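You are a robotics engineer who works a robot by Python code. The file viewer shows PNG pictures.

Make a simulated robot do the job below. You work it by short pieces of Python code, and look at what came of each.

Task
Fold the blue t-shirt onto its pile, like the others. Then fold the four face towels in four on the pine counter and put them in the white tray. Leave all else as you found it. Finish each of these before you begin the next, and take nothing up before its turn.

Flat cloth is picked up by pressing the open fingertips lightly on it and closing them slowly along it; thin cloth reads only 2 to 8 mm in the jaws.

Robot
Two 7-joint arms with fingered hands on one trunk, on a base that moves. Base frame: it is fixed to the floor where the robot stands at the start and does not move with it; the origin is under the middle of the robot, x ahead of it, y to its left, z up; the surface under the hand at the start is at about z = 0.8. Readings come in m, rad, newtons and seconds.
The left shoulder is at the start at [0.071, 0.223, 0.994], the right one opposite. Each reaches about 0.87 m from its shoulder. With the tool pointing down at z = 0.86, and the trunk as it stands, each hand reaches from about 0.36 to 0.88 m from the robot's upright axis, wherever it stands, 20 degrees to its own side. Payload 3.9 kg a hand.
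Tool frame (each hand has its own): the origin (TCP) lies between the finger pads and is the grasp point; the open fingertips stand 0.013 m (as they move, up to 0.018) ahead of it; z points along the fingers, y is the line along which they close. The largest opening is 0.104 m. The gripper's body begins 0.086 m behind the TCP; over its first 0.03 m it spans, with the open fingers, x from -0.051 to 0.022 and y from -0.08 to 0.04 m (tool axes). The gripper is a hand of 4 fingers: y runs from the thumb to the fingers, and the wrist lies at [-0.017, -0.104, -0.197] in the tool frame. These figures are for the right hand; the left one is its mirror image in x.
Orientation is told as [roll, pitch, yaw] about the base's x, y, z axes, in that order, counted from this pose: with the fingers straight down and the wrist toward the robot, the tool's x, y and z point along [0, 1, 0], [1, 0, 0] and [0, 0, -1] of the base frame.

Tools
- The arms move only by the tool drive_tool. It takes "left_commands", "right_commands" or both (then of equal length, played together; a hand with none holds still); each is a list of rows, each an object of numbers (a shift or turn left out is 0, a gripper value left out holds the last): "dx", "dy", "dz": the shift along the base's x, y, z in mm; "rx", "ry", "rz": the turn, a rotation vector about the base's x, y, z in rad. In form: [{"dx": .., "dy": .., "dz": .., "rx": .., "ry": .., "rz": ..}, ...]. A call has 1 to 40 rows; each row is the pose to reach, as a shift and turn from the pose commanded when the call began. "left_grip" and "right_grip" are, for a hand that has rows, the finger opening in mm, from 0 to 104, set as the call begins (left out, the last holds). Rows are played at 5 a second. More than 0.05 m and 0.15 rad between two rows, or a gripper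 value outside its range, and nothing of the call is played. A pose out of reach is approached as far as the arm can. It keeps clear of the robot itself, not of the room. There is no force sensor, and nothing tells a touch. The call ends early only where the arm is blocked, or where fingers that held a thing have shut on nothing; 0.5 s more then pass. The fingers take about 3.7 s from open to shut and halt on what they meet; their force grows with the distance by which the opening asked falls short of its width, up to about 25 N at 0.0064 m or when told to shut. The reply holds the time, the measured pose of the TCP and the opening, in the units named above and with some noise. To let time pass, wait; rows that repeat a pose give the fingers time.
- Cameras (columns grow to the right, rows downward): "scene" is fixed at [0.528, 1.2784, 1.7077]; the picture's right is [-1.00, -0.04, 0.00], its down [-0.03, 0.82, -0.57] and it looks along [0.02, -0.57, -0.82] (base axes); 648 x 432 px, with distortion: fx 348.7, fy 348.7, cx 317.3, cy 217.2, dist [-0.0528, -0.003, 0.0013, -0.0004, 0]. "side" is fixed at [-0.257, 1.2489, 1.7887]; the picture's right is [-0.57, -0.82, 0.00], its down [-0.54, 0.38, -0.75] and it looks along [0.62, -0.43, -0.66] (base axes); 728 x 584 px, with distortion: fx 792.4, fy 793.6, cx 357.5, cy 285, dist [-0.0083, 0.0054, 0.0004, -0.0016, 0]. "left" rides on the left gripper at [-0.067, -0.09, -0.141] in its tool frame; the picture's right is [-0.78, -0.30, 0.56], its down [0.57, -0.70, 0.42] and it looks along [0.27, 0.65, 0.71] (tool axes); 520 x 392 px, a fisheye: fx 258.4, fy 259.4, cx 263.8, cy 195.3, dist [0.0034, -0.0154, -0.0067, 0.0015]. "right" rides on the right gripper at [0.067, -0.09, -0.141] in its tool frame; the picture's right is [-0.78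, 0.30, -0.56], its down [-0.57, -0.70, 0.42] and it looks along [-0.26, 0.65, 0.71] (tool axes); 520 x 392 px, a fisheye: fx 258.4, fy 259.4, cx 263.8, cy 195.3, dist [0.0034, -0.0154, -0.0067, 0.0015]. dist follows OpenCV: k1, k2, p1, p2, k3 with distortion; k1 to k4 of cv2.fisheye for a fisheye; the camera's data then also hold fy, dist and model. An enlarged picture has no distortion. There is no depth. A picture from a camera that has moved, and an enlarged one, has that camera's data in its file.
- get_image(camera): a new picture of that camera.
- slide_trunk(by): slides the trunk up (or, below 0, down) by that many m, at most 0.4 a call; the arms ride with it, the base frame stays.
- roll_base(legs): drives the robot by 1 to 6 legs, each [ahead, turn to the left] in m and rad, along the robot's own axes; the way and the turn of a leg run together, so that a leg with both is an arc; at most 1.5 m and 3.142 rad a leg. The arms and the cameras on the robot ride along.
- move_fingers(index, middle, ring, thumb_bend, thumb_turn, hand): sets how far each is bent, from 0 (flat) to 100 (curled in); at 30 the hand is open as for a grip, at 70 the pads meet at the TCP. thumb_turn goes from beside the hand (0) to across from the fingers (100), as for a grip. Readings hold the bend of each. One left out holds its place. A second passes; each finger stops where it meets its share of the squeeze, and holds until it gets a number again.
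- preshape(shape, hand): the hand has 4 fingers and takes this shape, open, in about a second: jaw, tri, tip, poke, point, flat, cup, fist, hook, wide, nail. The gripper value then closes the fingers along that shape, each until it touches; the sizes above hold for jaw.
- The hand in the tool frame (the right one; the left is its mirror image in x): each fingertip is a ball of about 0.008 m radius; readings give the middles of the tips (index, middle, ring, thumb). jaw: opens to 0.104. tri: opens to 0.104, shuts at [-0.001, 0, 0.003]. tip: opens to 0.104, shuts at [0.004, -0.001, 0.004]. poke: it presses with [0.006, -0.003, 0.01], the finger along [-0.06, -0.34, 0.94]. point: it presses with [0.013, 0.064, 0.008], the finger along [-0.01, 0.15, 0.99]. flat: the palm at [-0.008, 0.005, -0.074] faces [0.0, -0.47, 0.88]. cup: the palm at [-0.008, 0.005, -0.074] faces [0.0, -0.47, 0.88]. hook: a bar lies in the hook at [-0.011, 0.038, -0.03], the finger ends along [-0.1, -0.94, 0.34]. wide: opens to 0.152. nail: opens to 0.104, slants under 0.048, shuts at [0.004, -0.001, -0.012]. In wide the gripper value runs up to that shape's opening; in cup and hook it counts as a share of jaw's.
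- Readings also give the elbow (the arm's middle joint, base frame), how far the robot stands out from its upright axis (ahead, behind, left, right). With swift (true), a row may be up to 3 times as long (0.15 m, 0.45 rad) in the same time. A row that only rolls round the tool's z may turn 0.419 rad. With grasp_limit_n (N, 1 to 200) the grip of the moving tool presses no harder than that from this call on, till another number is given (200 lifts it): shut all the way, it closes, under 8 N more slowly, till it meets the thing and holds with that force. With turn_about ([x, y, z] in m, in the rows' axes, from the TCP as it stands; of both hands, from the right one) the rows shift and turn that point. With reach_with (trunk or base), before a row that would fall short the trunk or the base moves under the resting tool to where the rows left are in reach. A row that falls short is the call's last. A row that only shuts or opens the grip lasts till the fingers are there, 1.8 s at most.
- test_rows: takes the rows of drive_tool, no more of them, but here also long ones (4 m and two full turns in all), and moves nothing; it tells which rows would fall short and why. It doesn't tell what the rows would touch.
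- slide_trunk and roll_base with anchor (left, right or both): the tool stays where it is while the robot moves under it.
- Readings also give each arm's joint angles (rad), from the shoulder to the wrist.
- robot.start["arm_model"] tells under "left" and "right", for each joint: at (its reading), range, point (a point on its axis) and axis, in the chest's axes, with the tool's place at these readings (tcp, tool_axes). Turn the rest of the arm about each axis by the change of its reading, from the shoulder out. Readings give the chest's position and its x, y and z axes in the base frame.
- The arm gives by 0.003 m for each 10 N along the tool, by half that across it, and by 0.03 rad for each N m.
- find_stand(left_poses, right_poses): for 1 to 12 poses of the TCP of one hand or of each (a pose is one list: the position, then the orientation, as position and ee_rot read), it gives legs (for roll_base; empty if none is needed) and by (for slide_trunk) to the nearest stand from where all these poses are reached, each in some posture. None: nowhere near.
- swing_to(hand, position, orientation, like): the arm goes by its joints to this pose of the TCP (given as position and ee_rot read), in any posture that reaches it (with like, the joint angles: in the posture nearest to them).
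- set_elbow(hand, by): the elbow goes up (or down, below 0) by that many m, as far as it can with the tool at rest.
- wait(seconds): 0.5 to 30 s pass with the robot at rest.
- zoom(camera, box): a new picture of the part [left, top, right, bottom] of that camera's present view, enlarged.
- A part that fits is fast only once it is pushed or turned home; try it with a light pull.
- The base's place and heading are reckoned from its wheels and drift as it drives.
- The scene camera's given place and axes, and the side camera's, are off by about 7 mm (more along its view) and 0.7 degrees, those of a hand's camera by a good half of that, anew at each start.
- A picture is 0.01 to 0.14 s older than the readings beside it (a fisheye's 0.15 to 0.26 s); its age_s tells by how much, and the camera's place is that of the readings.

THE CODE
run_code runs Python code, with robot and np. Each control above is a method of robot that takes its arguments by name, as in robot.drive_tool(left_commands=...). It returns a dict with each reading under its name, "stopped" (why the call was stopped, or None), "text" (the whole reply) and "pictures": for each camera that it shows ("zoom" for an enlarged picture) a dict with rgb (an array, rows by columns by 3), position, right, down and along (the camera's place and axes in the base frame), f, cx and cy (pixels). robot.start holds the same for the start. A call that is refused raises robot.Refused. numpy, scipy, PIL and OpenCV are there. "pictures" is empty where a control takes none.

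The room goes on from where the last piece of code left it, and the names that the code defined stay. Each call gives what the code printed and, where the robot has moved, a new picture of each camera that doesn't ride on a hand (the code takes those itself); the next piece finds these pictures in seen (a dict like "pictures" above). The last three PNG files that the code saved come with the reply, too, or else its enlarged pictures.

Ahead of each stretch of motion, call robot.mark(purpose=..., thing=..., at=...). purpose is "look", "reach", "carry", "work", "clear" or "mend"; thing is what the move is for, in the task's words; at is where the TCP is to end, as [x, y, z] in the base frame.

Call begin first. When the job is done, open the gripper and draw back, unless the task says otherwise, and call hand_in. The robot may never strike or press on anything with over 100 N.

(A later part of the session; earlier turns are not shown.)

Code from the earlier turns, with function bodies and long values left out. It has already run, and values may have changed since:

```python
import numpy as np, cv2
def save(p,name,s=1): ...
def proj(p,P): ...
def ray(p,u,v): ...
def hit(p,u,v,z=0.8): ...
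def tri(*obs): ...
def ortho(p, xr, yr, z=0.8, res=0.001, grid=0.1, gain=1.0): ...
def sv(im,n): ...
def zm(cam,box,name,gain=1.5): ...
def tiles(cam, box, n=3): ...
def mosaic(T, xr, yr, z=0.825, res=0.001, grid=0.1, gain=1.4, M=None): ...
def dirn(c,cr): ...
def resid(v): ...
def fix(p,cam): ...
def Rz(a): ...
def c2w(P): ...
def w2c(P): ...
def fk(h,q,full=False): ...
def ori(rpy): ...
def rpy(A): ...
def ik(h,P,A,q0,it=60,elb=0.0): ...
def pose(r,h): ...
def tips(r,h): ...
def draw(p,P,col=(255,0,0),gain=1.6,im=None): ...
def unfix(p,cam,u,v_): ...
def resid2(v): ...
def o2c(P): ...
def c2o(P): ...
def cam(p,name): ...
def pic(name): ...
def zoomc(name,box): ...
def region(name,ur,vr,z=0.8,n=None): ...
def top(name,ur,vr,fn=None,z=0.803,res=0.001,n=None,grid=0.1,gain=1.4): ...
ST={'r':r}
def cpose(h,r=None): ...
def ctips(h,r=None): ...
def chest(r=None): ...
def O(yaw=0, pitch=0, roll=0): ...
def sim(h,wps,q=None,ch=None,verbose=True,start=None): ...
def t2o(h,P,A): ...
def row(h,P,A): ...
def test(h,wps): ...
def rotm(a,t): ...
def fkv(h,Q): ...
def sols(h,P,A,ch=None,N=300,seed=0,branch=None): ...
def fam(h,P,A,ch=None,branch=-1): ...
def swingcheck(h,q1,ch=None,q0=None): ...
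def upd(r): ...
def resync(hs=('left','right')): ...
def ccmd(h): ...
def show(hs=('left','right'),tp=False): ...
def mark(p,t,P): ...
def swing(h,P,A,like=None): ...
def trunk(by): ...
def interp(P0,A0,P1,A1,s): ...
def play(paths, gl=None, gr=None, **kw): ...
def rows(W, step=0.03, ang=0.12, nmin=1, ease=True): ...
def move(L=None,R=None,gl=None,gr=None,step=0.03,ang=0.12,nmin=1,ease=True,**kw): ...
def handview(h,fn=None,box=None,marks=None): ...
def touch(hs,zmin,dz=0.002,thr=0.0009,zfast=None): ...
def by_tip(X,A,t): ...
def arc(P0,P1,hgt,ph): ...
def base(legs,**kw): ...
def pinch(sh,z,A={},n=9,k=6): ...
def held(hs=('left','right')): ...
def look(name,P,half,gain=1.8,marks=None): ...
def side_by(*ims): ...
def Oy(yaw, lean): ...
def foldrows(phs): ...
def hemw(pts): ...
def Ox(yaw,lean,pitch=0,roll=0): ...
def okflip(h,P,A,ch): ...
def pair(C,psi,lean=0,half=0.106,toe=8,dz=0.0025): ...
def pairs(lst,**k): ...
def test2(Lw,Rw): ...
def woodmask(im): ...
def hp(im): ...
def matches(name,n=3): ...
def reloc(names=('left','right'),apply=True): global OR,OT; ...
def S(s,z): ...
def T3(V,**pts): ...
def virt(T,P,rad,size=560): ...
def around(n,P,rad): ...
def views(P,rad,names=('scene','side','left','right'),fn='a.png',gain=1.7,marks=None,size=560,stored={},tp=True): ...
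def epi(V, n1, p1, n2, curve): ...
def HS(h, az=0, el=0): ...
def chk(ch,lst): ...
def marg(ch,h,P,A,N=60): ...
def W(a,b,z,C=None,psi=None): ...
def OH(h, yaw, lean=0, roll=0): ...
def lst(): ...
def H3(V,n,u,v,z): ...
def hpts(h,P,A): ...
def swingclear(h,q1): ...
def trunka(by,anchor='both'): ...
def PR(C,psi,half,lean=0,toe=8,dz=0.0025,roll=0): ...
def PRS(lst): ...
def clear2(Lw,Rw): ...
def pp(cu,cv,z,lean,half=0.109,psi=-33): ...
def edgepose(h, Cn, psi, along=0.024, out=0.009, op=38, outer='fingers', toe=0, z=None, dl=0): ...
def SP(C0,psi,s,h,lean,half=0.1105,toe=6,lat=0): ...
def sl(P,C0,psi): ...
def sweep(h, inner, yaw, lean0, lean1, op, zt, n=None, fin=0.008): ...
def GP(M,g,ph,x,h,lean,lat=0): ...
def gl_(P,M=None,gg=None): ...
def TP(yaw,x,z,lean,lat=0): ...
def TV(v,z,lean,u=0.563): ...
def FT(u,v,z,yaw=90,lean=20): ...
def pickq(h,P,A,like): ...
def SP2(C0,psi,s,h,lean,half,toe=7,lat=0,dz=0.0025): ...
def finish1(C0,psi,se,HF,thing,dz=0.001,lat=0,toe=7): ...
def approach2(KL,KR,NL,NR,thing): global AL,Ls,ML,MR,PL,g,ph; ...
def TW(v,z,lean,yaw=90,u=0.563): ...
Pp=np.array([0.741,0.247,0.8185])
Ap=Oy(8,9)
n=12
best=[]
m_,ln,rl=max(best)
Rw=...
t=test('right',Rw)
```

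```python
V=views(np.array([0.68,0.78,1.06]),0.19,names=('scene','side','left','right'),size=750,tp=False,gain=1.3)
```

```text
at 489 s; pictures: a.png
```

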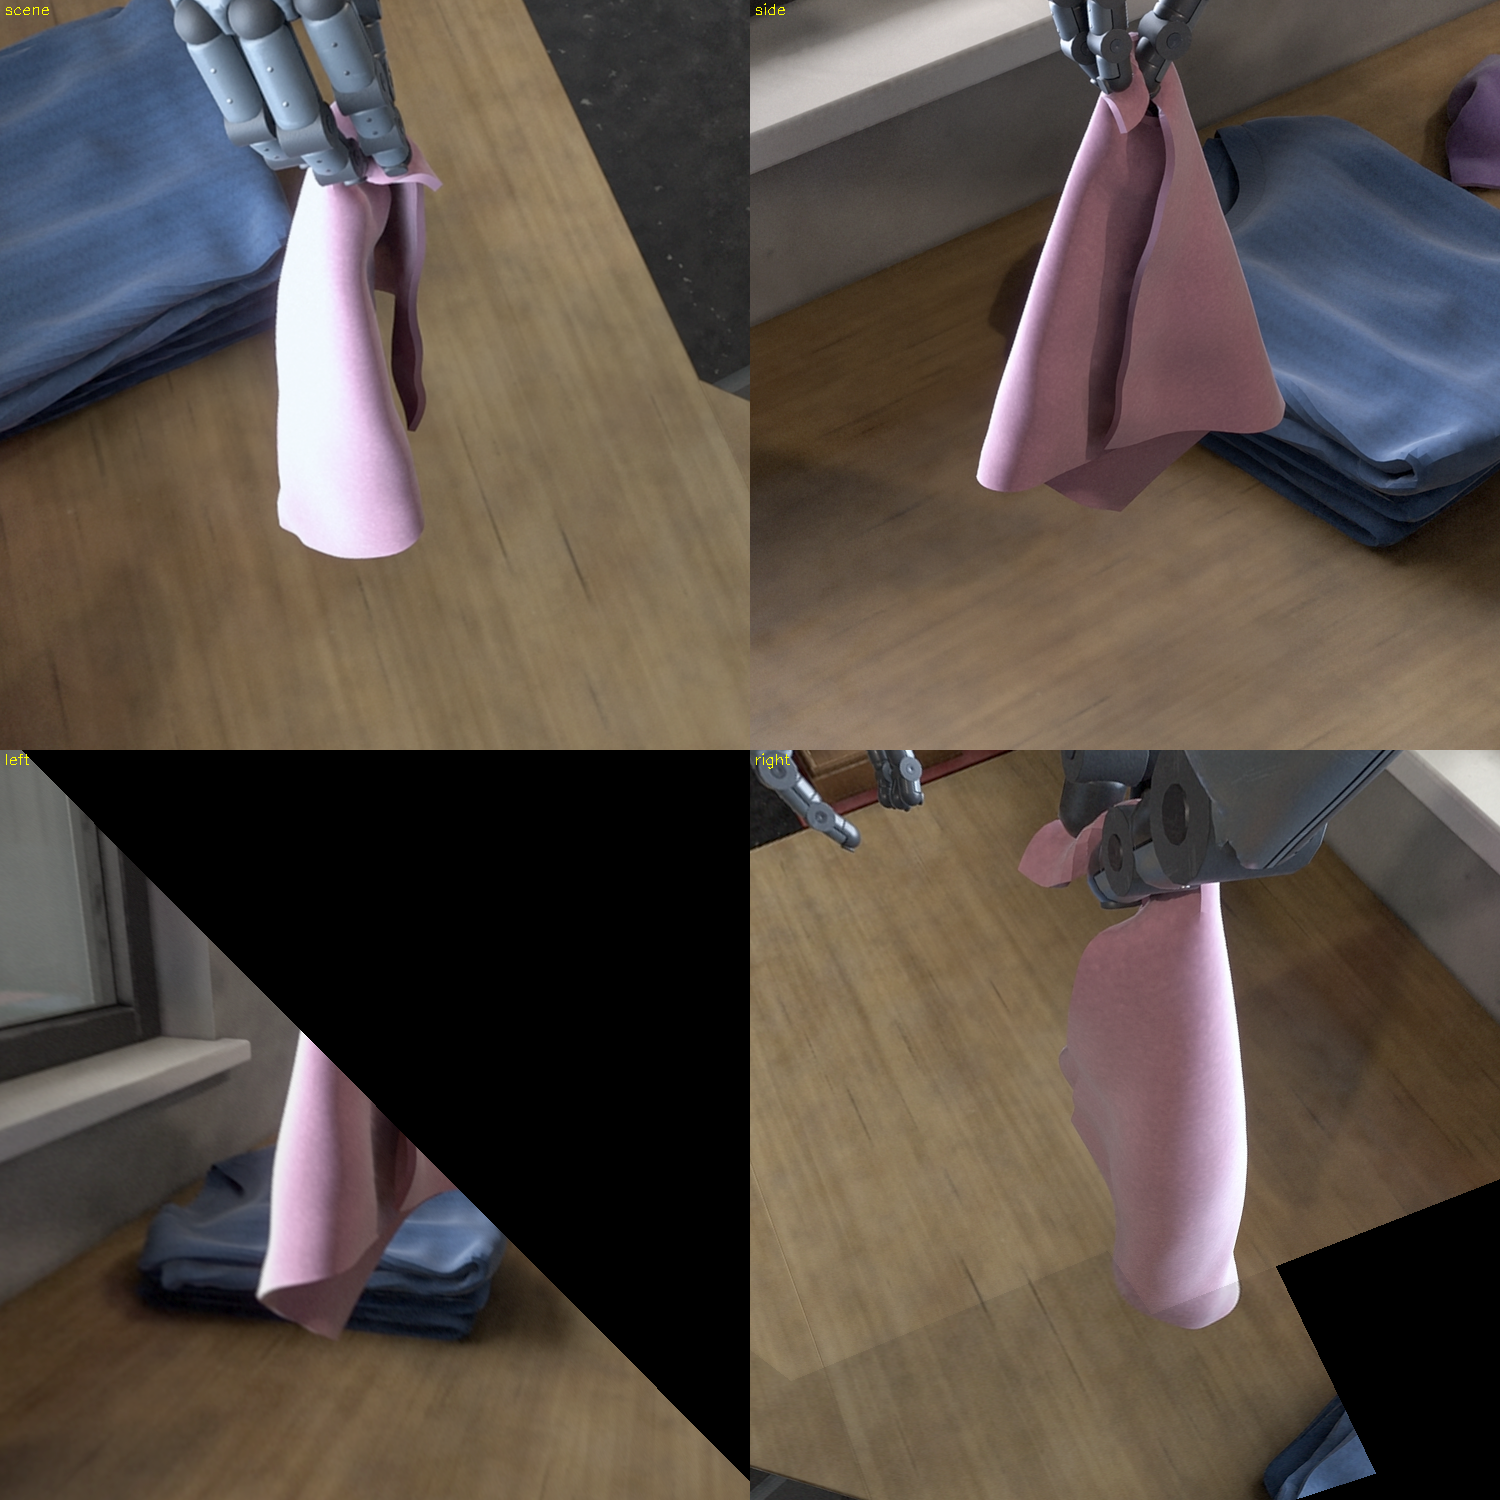

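```python
T3(V,side=(1120,511),left=(332,1338))
T3(V,side=(1108,448),scene=(415,430))
V=views(np.array([0.69,0.80,0.95]),0.10,names=('scene','side','left'),size=640,tp=False,gain=1.4)
show()
```

```text
[0.723  0.7506 0.9056] res mm [4.2 4.2]
[0.665  0.8021 1.0327] res mm [0.3 0.3]
left t 483.0 [0.6511 1.0979 1.0188] err mm [ 1.1 -2.1 -1.2] rot [-0.006  0.001 -0.003] gap 0.0382 [55.0, 55.0, 56.0, 55.0, 100.0] q [1.007, 1.644, -1.641, 1.752, -0.101, 0.188, 2.459]
right t 483.0 [0.6794 0.7799 1.2446] err mm [-0.6 -0.1 -0.4] rot [-0.001  0.003 -0.002] gap 0.0 [70.0, 70.0, 73.0, 70.0, 100.0] q [1.302, 1.229, -0.983, 2.014, 2.004, -0.714, 0.119]
at 489 s; pictures: a.png
```

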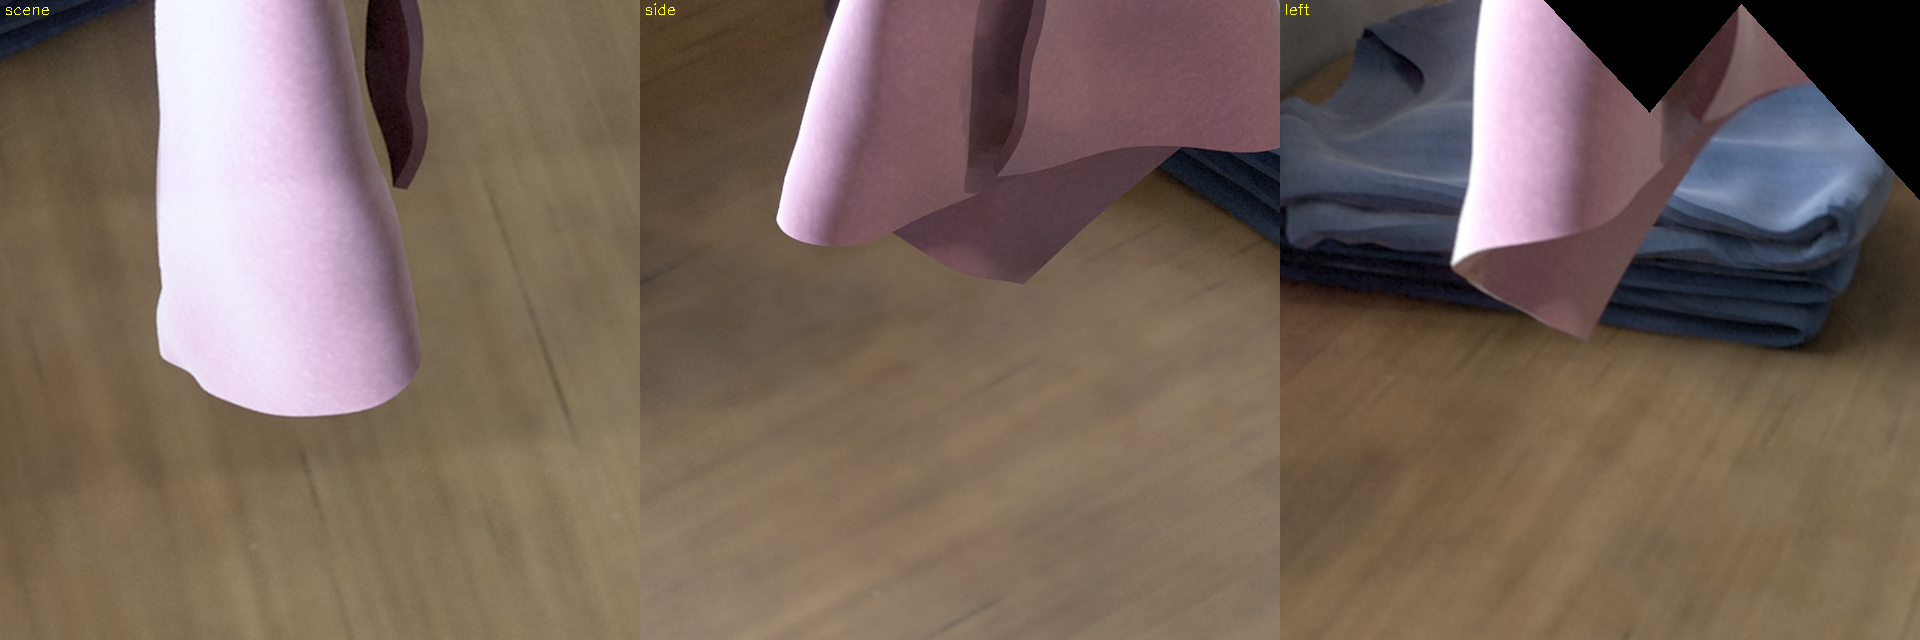

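```python
T3(V,side=(1023,283),left=(1585,338))
cl=[(1585,338),(1540,318),(1500,300),(1470,284),(1453,266)]
for p in [(990,277),(960,270),(925,252),(895,233)]:epi(V,'side',p,'left',cl)
print('lobe')
cl2=[(1470,284),(1453,266),(1470,252),(1500,247),(1560,236),(1620,215),(1662,165)]
for p in [(160,355),(192,375),(215,397),(300,416),(380,402),(418,365)]:epi(V,'scene',p,'left',cl2)
for p in [(778,220),(800,240),(840,246),(890,233),(965,195)]:epi(V,'side',p,'left',cl2)
```

```text
[0.7199 0.7525 0.908 ] res mm [5. 5.]
(990, 277) [0.7312 0.759  0.9123] res 0.1 [1542.  319.]
(960, 270) [0.73   0.772  0.9237] res 0.0 [1528.  313.]
(925, 252) [0.7344 0.7826 0.9343] res 0.1 [1502.  301.]
(895, 233) [0.7397 0.7908 0.9435] res 0.1 [1475.  287.]
lobe
(160, 355) [0.7414 0.801  0.9572] res 0.1 [1453.  266.]
(192, 375) [0.734  0.8137 0.9664] res 0.5 [1453.  266.]
(215, 397) [0.7287 0.8245 0.9734] res 1.8 [1453.  266.]
(300, 416) [0.7095 0.8474 0.9953] res 0.0 [1462.  258.]
(380, 402) [0.6879 0.8551 1.0096] res 0.1 [1520.  243.]
(418, 365) [0.6748 0.8485 1.0132] res 0.1 [1578.  230.]
(778, 220) [0.7149 0.8481 0.9953] res 3.9 [1453.  266.]
(800, 240) [0.7068 0.8471 0.9978] res 0.0 [1471.  252.]
(840, 246) [0.7228 0.8227 0.9688] res 0.1 [1469.  283.]
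(890, 233) [0.7069 0.8145 0.9825] res 0.0 [1528.  242.]
(965, 195) [0.7415 0.7619 0.943 ] res 0.0 [1510.  245.]
at 489 s; pictures: none, as the robot has not moved
```

```python
G=np.array([0.706,0.829,1.035])
for yw,rl in [(-15,80),(-15,65),(-25,70),(-15,50)]:
    A_=OH('left',yw,0,rl);print(yw,rl,round(marg(chest(),'left',G,A_),2))
    t=robot.test_rows(left_commands=[row('left',G-A_[:,2]*0.08,A_),row('left',G,A_)]);print(t['text'][:200])
```

```text
-15 80 0.37
every row is in reach
left fingertips at the last pose, as now bent (base frame): [[0.589, 0.959, 1.042], [0.589, 0.963, 1.023], [0.589, 0.97, 1.002], [0.535, 0.965, 1.034]]
-15 65 0.45
every row is in reach
left fingertips at the last pose, as now bent (base frame): [[0.589, 0.958, 1.04], [0.589, 0.966, 1.022], [0.59, 0.979, 1.005], [0.535, 0.965, 1.033]]
-25 70 0.36
every row is in reach
left fingertips at the last pose, as now bent (base frame): [[0.587, 0.954, 1.041], [0.588, 0.96, 1.022], [0.591, 0.971, 1.004], [0.535, 0.97, 1.033]]
-15 50 0.78
every row is in reach
left fingertips at the last pose, as now bent (base frame): [[0.589, 0.957, 1.038], [0.59, 0.97, 1.023], [0.59, 0.987, 1.009], [0.535, 0.967, 1.032]]
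at 489 s; pictures: scene, side
```

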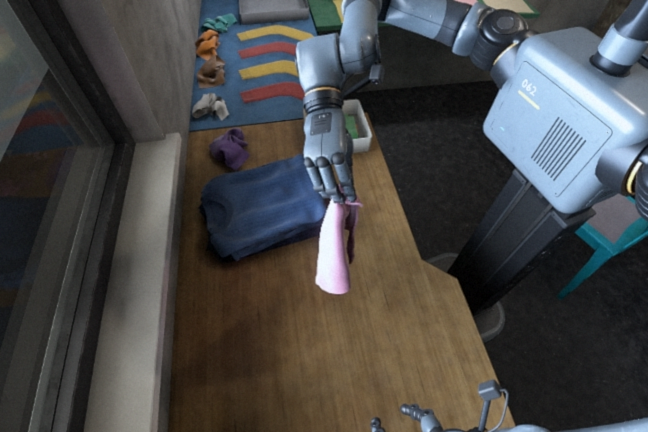

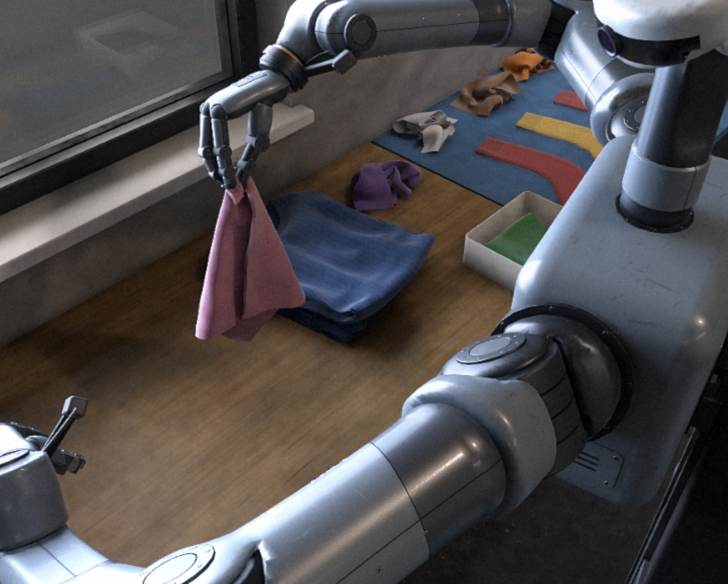

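```python
AG=OH('left',-12,0,72)
Lw=[((0.69,0.99,1.04),OH('left',0,0,58)),(G-AG[:,2]*0.055,AG)]
mark('reach','pink face towel',G)
move(L=Lw,gl=78,step=0.03,ang=0.12)
show(['left'])
V=views(np.array([0.70,0.84,1.03]),0.10,names=('scene','side','left'),size=640,gain=1.4,marks=[G])
```

```text
left t 491.9 [0.7174 0.8791 1.0509] err mm [ 0.6 -1.1 -1.1] rot [-0.002  0.     0.   ] gap 0.0771 [40.0, 40.0, 40.0, 41.0, 99.0] q [0.99, 1.031, -1.513, 1.316, 0.155, 0.817, 2.372]
at 493 s; pictures: scene, side, a.png
```

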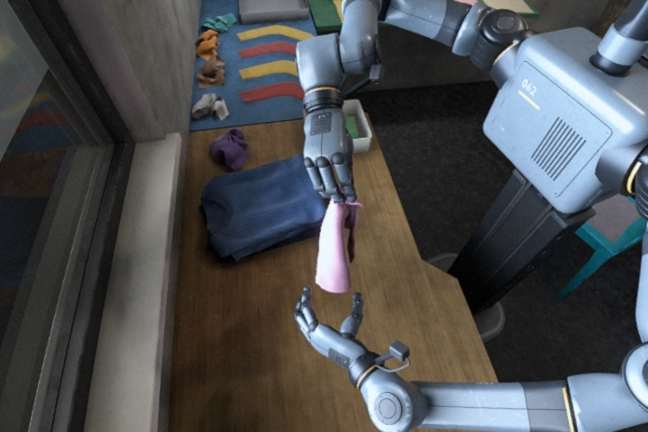

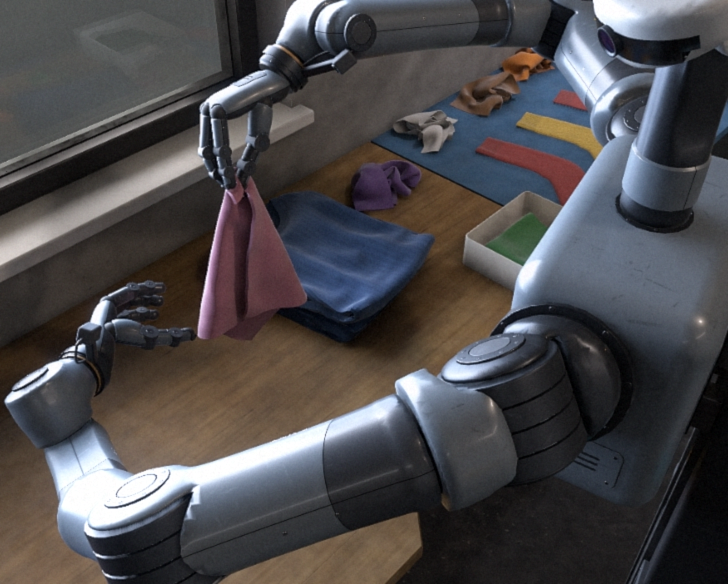

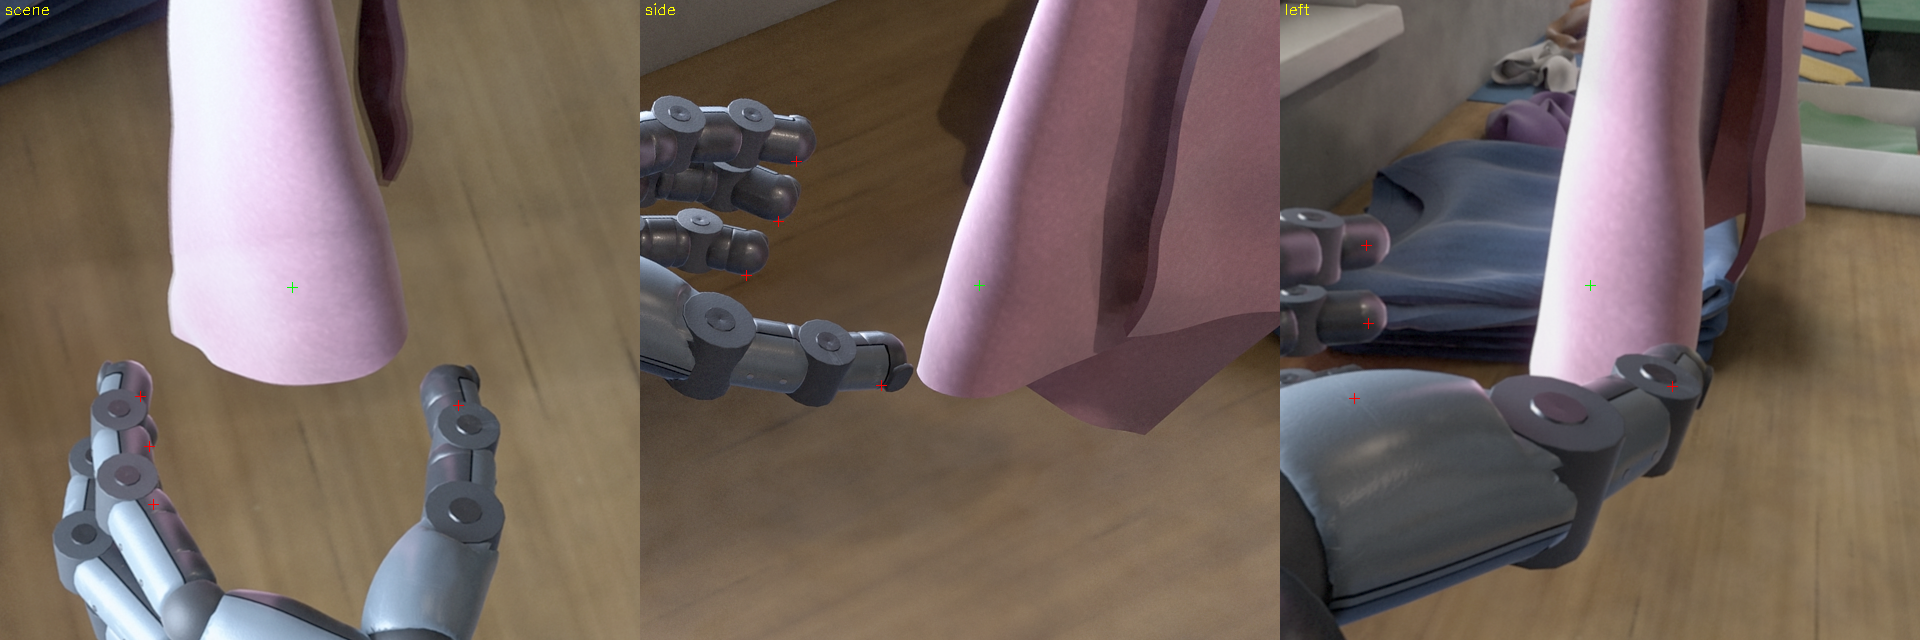

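```python
G2=np.array([0.700,0.828,1.029]);P0=ccmd('left')[0]
Lw=[(P0+(G2-P0)*s,AG) for s in (0.3,0.65,0.92,1.0)]+[(G2,AG)]*2
play({'left':Lw},gl=0)
r=upd(robot.wait(seconds=0.8)) if ST['r']['left_finger_gap']>0.004 else None
held();show(['left'])
V=views(np.array([0.70,0.82,1.03]),0.09,names=('scene','side','left'),size=640,gain=1.4,tp=False)
```

```text
left gap 0.0011 thumb to index, middle mm [20.8 22.2] [70.0, 71.0, 70.0, 66.0, 100.0] (empty 12.7, 15.0)
right gap 0.0 thumb to index, middle mm [15.7 17.8] [70.0, 70.0, 73.0, 70.0, 100.0] (empty 12.7, 15.0)
left t 495.7 [0.7015 0.8265 1.0277] err mm [ 1.5 -1.5 -1.3] rot [-0.002  0.     0.002] gap 0.0011 [70.0, 71.0, 70.0, 66.0, 100.0] q [0.925, 0.995, -1.48, 1.436, 0.155, 0.668, 2.309]
at 498 s; pictures: scene, side, a.png
```

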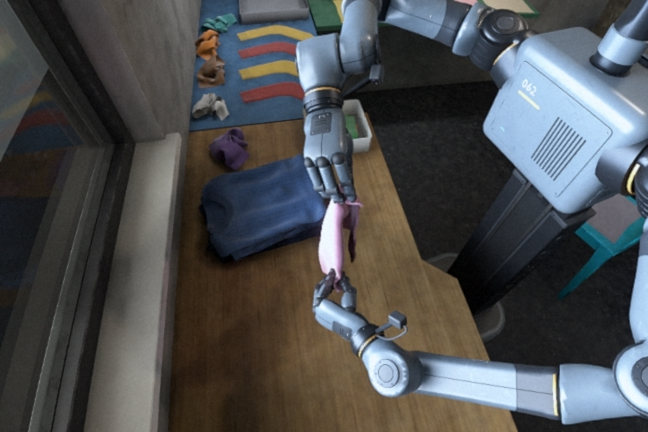

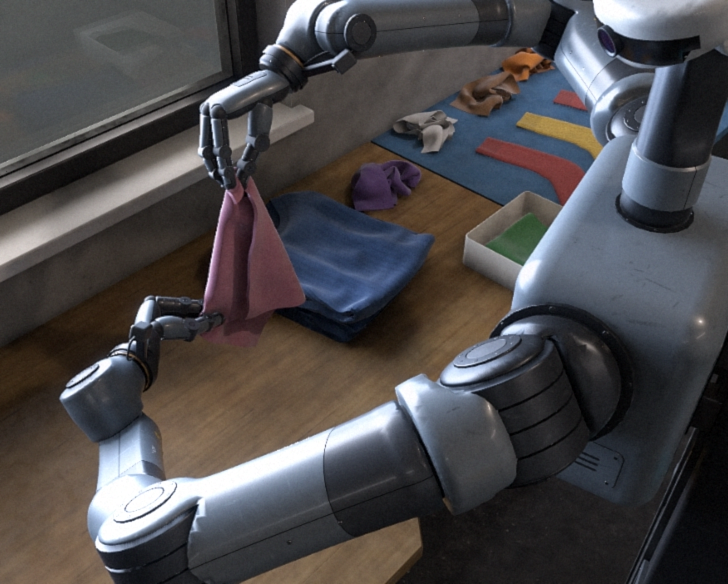

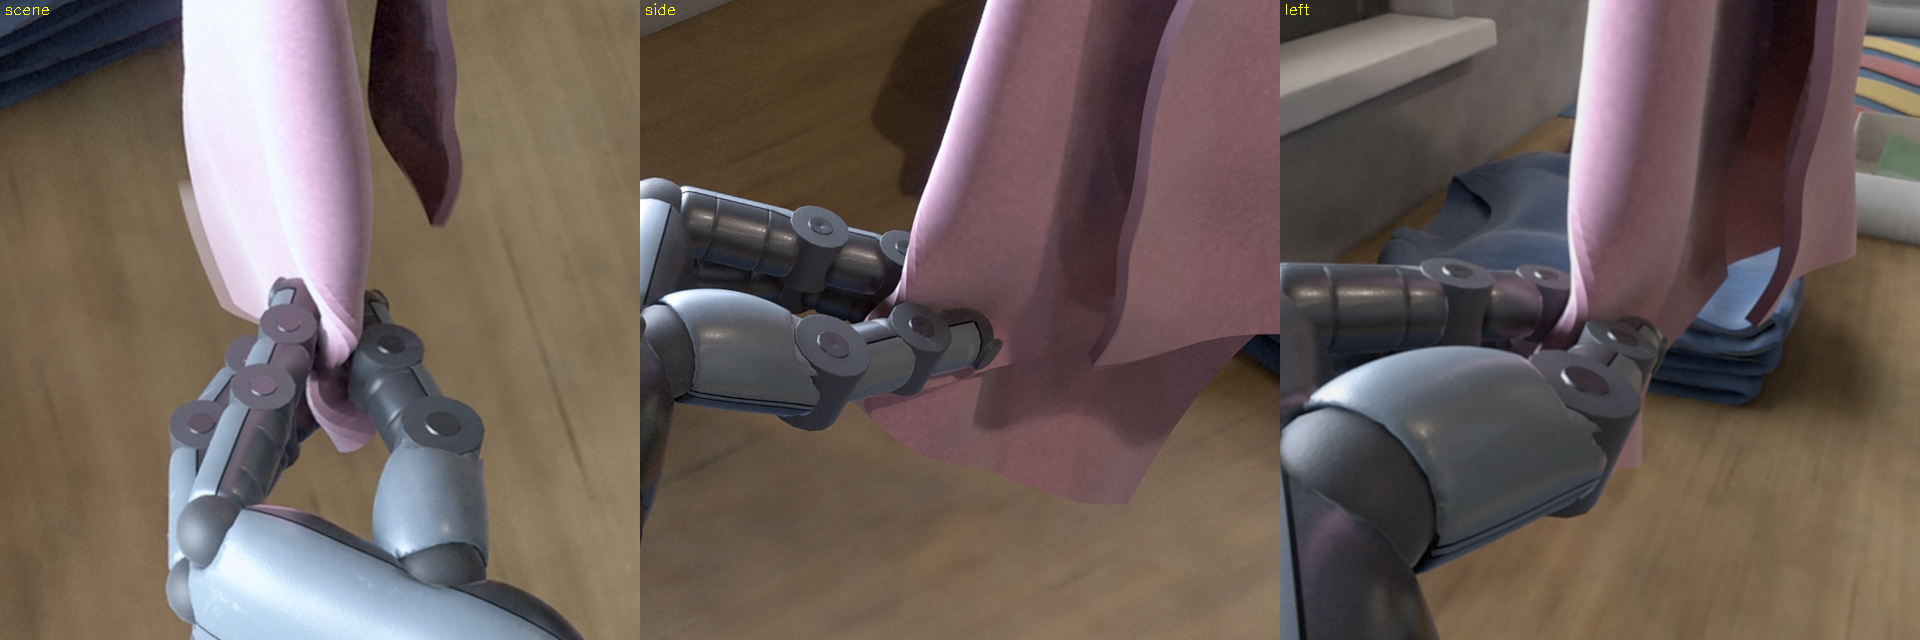

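```python
def CH(C,psi,phi,half,AL_,AR_):
    l=np.array([-np.sin(np.radians(psi)),np.cos(np.radians(psi)),0]);d=l*np.sin(np.radians(phi))-np.array([0,0,1.])*np.cos(np.radians(phi));C=np.array(C,float)
    return (C+half*d,AL_),(C-half*d,AR_)
hf=0.1115
K=[CH((0.712,0.815,1.128),-16,40,hf,OH('left',-13,0,52),OH('right',67,-24,18)),CH((0.738,0.815,1.105),-13,68,hf,OH('left',-14,0,30),OH('right',68,-30,13)),CH((0.762,0.812,1.085),-12,90,hf+0.001,OH('left',-14,0,14),OH('right',68,-32,10))]
Lw=[k[0] for k in K];Rw=[k[1] for k in K]
clear2(Lw,Rw)
mark('work','pink face towel',Rw[-1][0])
if test2(Lw,Rw):move(Lw,Rw,step=0.028,ang=0.11)
held()
V=views(np.array([0.76,0.81,0.97]),0.19,size=600,gain=1.4,tp=False)
```

```text
hand clearance [np.float64(0.21), np.float64(0.204), np.float64(0.201)]
every row is in reach
left gap 0.0 thumb to index, middle mm [16.3 20.1] [70.0, 71.0, 72.0, 69.0, 100.0] (empty 12.7, 15.0)
right gap 0.0 thumb to index, middle mm [15.8 17.1] [70.0, 70.0, 73.0, 70.0, 100.0] (empty 12.7, 15.0)
at 503 s; pictures: scene, side, a.png
```

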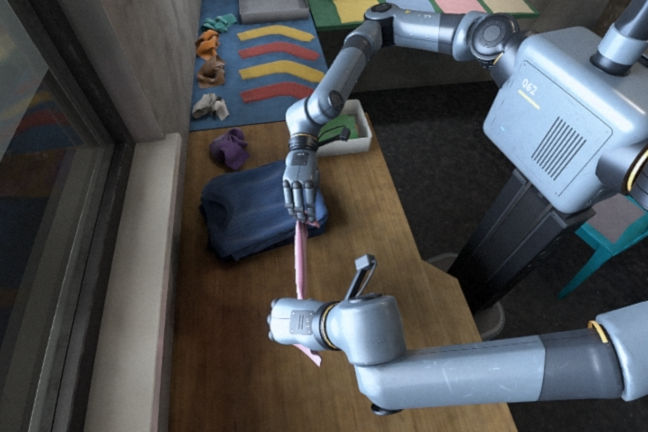

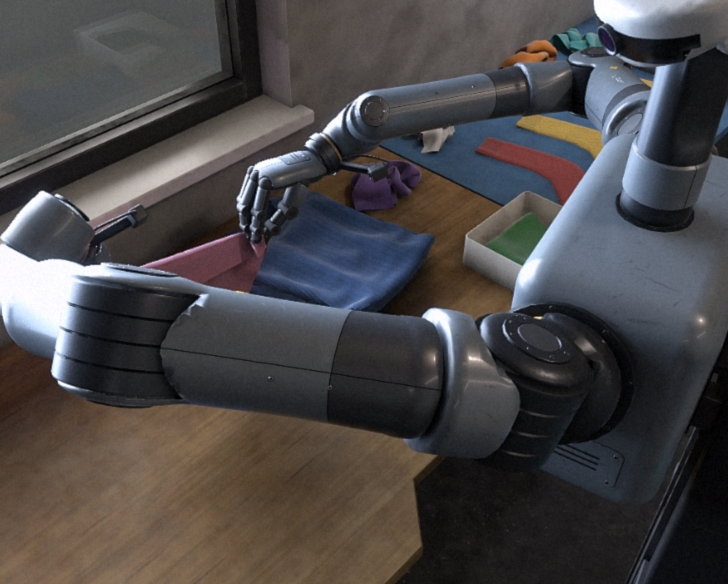

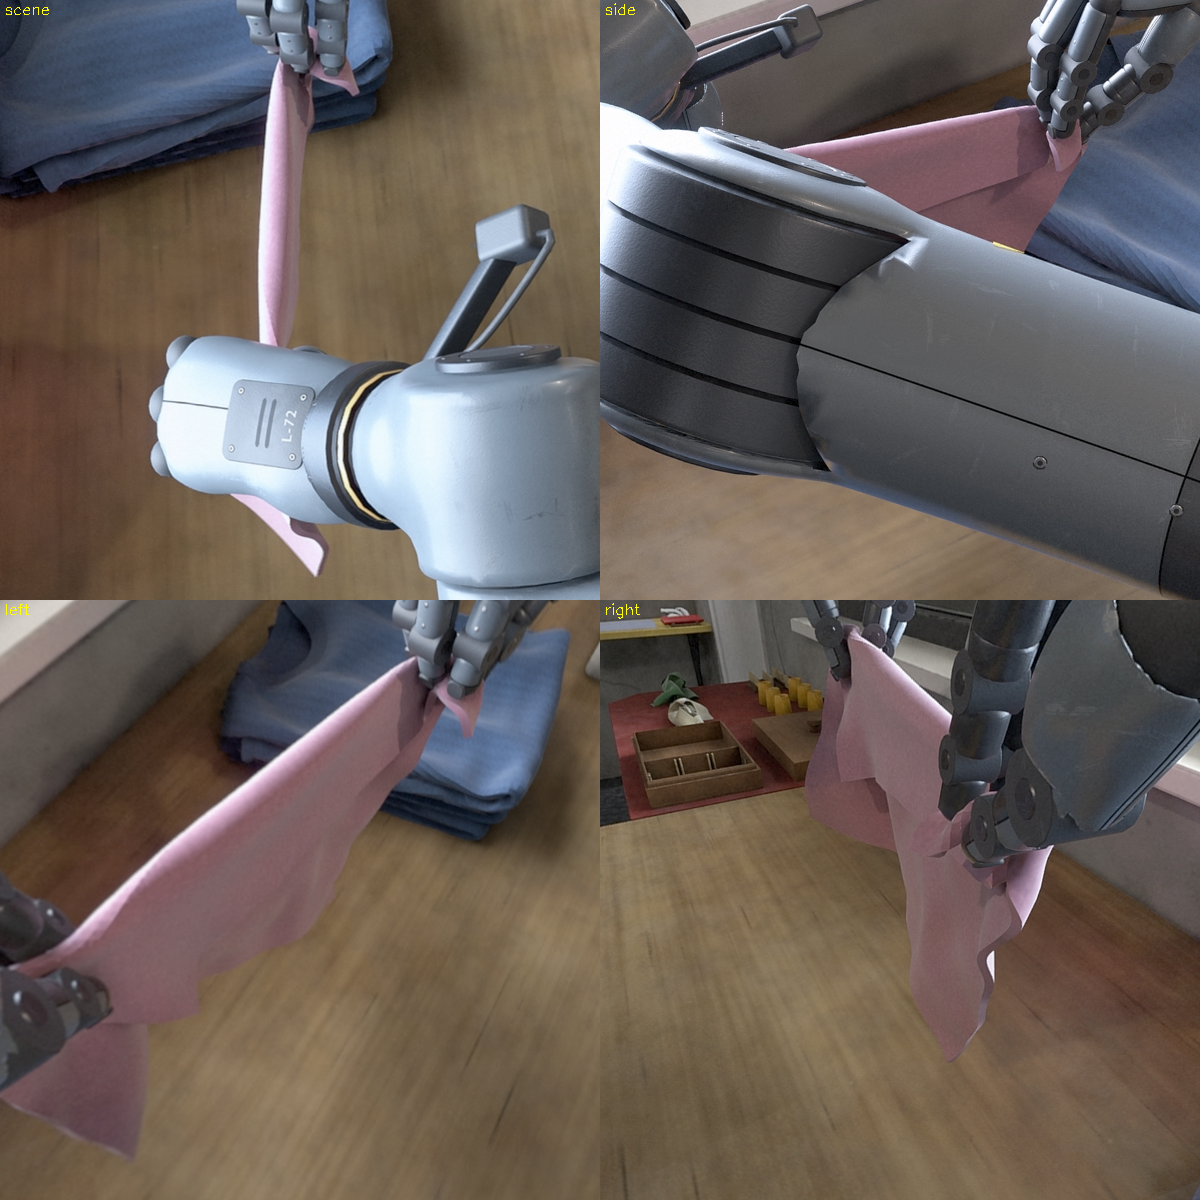

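```python
T3(V,scene=(318,575),left=(130,1158),right=(805,812))
epi(V,'right',(952,1060),'left',[(350,850),(330,900),(303,937),(265,950),(200,978)])
T3(V,left=(197,1012),right=(840,780))
show()
```

```text
[0.758  0.9817 0.9577] res mm [3.8 0.9 4.1]
(952, 1060) [0.7632 0.7434 0.8863] res 0.2 [339. 877.]
[0.7592 0.9025 1.0162] res mm [0.3 0.3]
left t 501.0 [0.7869 0.92   1.0838] err mm [ 1.6 -2.  -1.2] rot [0.002 0.004 0.002] gap 0.0 [70.0, 71.0, 72.0, 69.0, 100.0] q [1.731, 1.011, -2.089, 1.318, -0.531, 0.478, 2.782]
right t 501.0 [0.738  0.7024 1.0839] err mm [-0.6  0.4 -1.1] rot [ 0.003 -0.003  0.004] gap 0.0 [70.0, 70.0, 73.0, 70.0, 100.0] q [0.744, 1.246, -0.833, 1.955, 2.11, -0.431, -0.648]
at 503 s; pictures: none, as the robot has not moved
```

```python
def CL(u,v,h,psi,ll,lr,yr=68):return CH((u,v,0.801+h),psi,90,hf+0.001,OH('left',-14,ll,12),OH('right',yr,lr,8))
K=[CL(0.805,0.808,0.225,-11,0,-30),CL(0.80,0.809,0.192,-10,0,-29),CL(0.765,0.812,0.14,-9,-3,-27),CL(0.71,0.817,0.095,-8,-7,-25),CL(0.63,0.824,0.058,-7,-12,-22),CL(0.565,0.83,0.038,-7,-16,-20),CL(0.54,0.832,0.028,-7,-18,-18)]
Lw=[k[0] for k in K];Rw=[k[1] for k in K]
clear2(Lw,Rw)
mark('work','pink face towel',Rw[-1][0])
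if test2(Lw,Rw):move(Lw,Rw,step=0.026,ang=0.11)
held();show()
V=views(np.array([0.64,0.86,0.81]),0.2,size=600,gain=1.4,tp=False)
```

```text
hand clearance [np.float64(0.2), np.float64(0.199), np.float64(0.198), np.float64(0.197), np.float64(0.196), np.float64(0.195), np.float64(0.195)]
every row is in reach
left gap 0.0 thumb to index, middle mm [18.  20.1] [69.0, 71.0, 72.0, 69.0, 100.0] (empty 12.7, 15.0)
right gap 0.0 thumb to index, middle mm [15.9 17.1] [70.0, 70.0, 72.0, 70.0, 100.0] (empty 12.7, 15.0)
left t 506.8 [0.555  0.9396 0.8272] err mm [ 1.3 -4.  -1.8] rot [-0.006  0.003 -0.004] gap 0.0 [69.0, 71.0, 72.0, 69.0, 100.0] q [-0.079, 1.018, -0.738, 1.703, -0.908, 0.094, 1.859]
right t 506.8 [0.5264 0.7206 0.8293] err mm [0.1 0.2 0.3] rot [-0.001 -0.001  0.005] gap 0.0 [70.0, 70.0, 72.0, 70.0, 100.0] q [1.216, 0.934, -2.046, 2.084, 2.431, 0.463, -1.016]
at 507 s; pictures: scene, side, a.png
```

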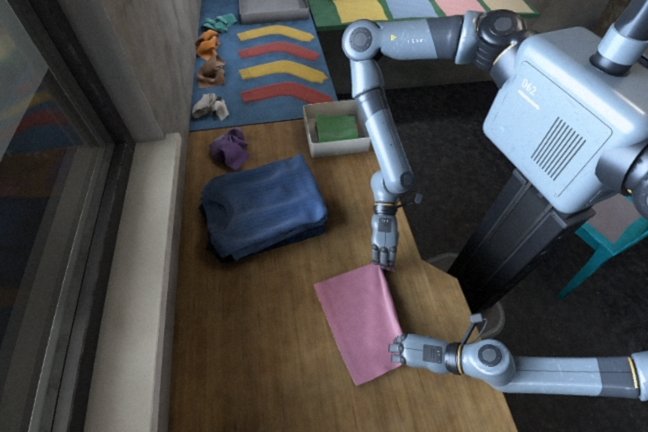

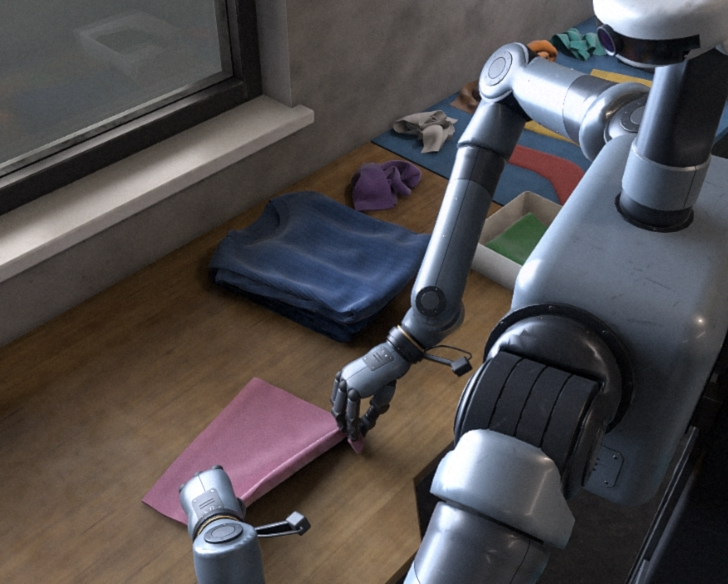

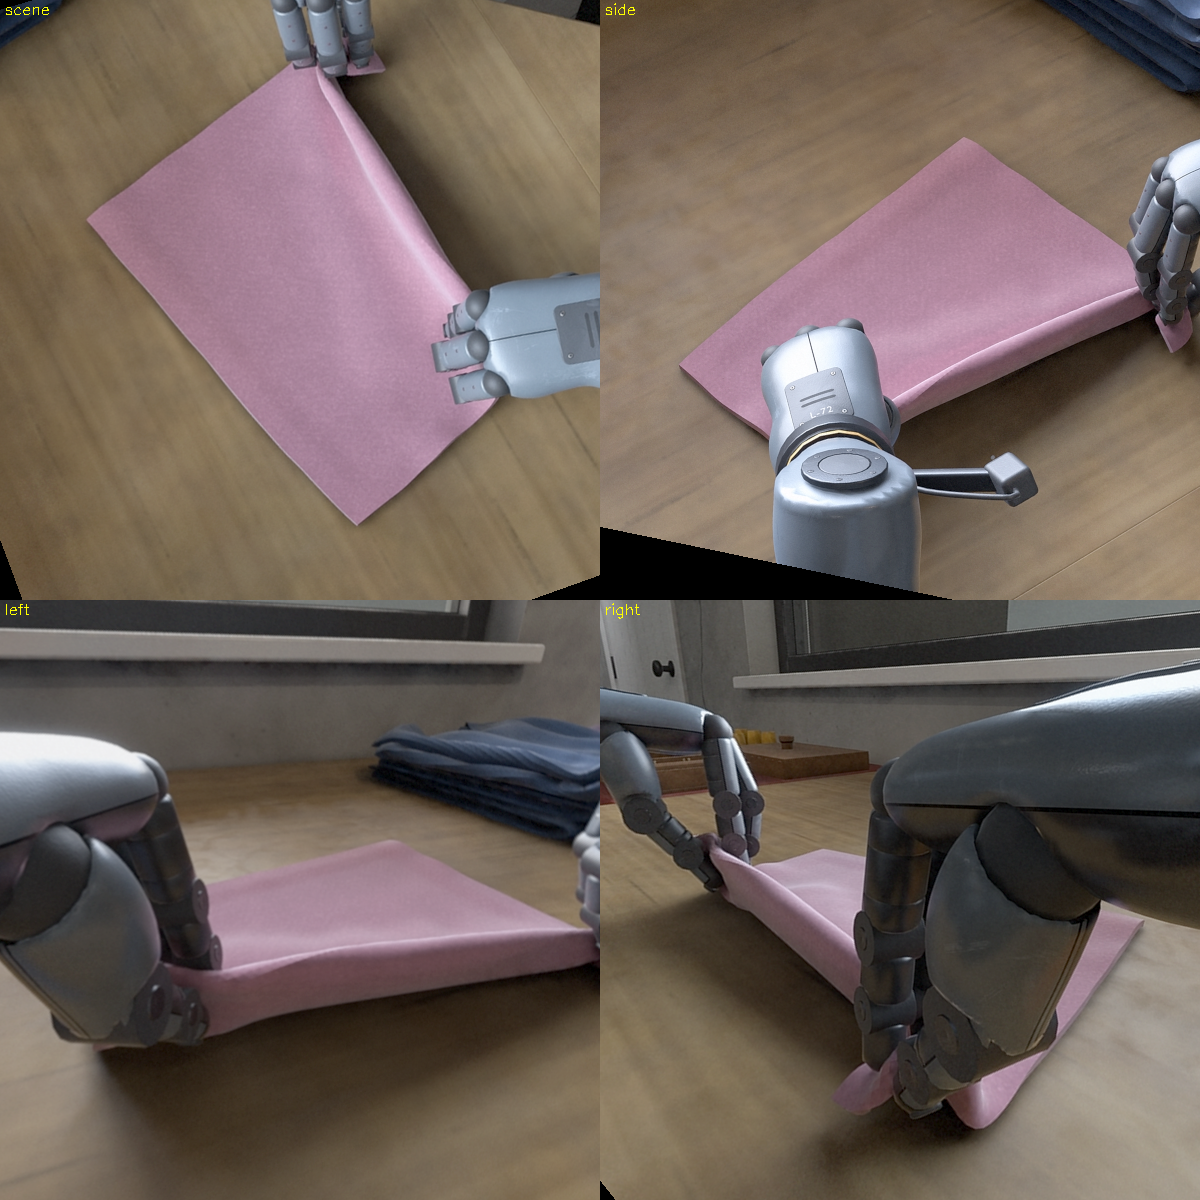

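```python
CR=T3(V,scene=(87,219),side=(964,138));CLf=T3(V,scene=(357,524),side=(680,367))
CR=H3(V,'scene',87,219,0.805);CLf=H3(V,'scene',357,524,0.805);d=CLf-CR
psi=np.degrees(np.arctan2(d[1],d[0]))-90;print(CR,CLf,np.linalg.norm(d),psi)
PLp,ALp=edgepose('left',CLf,psi,along=0.026,out=0.010,op=40,z=0.807);PRp,ARp=edgepose('right',CR,psi,along=0.026,out=0.010,op=40,z=0.8135)
print(PLp,PRp)
l0,Al0=ccmd('left');r0,Ar0=ccmd('right')
Lw=[(l0+[0.003,0.002,0.04],OH('left',-12,-14,10)),((l0+PLp)/2+[0,0,0.07],OH('left',0,-5,4)),(PLp+[0,0,0.035],ALp)]
Rw=[(r0+[0.003,-0.004,0.04],OH('right',66,-15,7)),((r0+PRp)/2+[0,0,0.07],OH('right',42,-4,3)),(PRp+[0,0,0.035],ARp)]
test2(Lw,Rw);clear2(Lw,Rw)
fam('right',*Rw[-1],branch=None)
```

```text
[0.7401 0.7385 0.8054] res mm [0.1 0.1]
[0.6779 1.0077 0.8029] res mm [0.4 0.4]
[0.74   0.7382 0.805 ] [0.6782 1.0083 0.805 ] 0.2770634079279528 12.898921481524695
[0.6664 0.979  0.807 ] [0.7167 0.7596 0.8135]
right hand would fall short: row 2, 3 (row 2: joint 3, 5 at its end (1 is at the shoulder); short by 0.045 m and 0.227 rad; another posture of the arm reaches the last pose; with reach_with the robot looks for a place from which the rows are in reach)
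hand clearance [np.float64(0.202), np.float64(0.187), np.float64(0.091)]
right [0.7167 0.7596 0.8485] 151
     [ 1.5   0.55 -2.19  1.65  0.59 -0.78  2.12] [0.58 0.48 1.3 ] margin 0.38
     [ 1.11  0.65 -1.73  1.63  0.47 -1.    1.74] [0.56 0.42 1.21] margin 0.84
     [ 0.86  0.61 -1.43  1.61  0.36 -1.1   1.51] [0.53 0.4  1.15] margin 0.90
     [ 0.69  0.53 -1.22  1.59  0.26 -1.17  1.34] [0.49 0.41 1.11] margin 0.84
     [ 0.38  0.22 -0.79  1.51 -0.04 -1.23  0.93] [0.41 0.45 1.04] margin 0.62
     [ 0.18 -0.27 -0.34  1.42 -0.43 -1.14  0.46] [0.33 0.56 1.03] margin 0.14
at 507 s; pictures: scene, side
```

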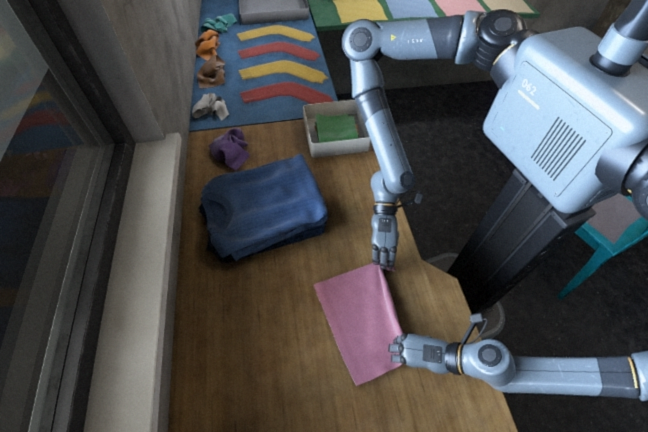

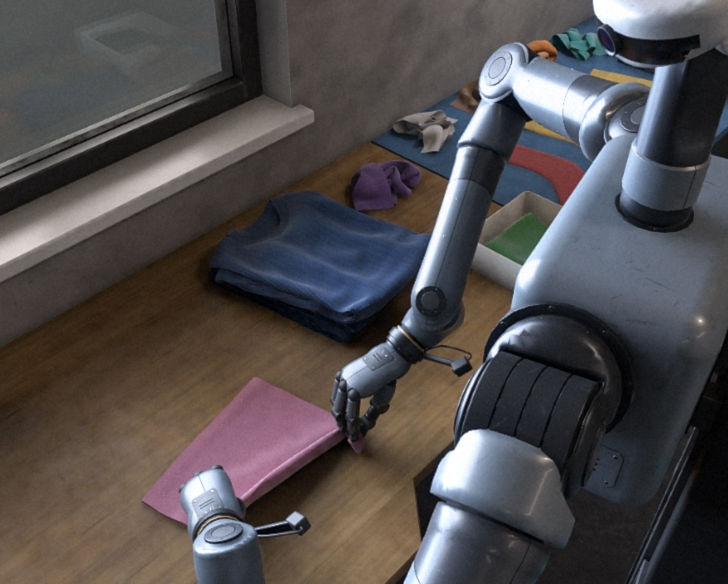

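```python
for y2,l2,fr in [(68,6,0.45),(64,8,0.5),(70,4,0.55),(60,10,0.4)]:
    Rw=[(r0+[0.003,-0.004,0.04],OH('right',68,-12,7)),(r0+(PRp-r0)*fr+[0,0,0.07],OH('right',y2,l2,3)),(PRp+[-0.015,0,0.06],Oy(30,5)),(PRp+[0,0,0.035],ARp)]
    t=robot.test_rows(right_commands=[row('right',*x) for x in Rw]);print(y2,l2,fr,t['text'][:150])
```

```text
68 6 0.45 right hand would fall short: row 3, 4 (row 3: joint 3, 5 at its end (1 is at the shoulder); short by 0.054 m and 0.419 rad; another posture of the arm
64 8 0.5 right hand would fall short: row 3, 4 (row 3: joint 3, 5 at its end (1 is at the shoulder); short by 0.054 m and 0.419 rad; another posture of the arm
70 4 0.55 right hand would fall short: row 3, 4 (row 3: joint 3, 5 at its end (1 is at the shoulder); short by 0.043 m and 0.436 rad; another posture of the arm
60 10 0.4 right hand would fall short: row 3, 4 (row 3: joint 3, 5 at its end (1 is at the shoulder); short by 0.084 m and 0.471 rad; another posture of the arm
at 507 s; pictures: scene, side
```

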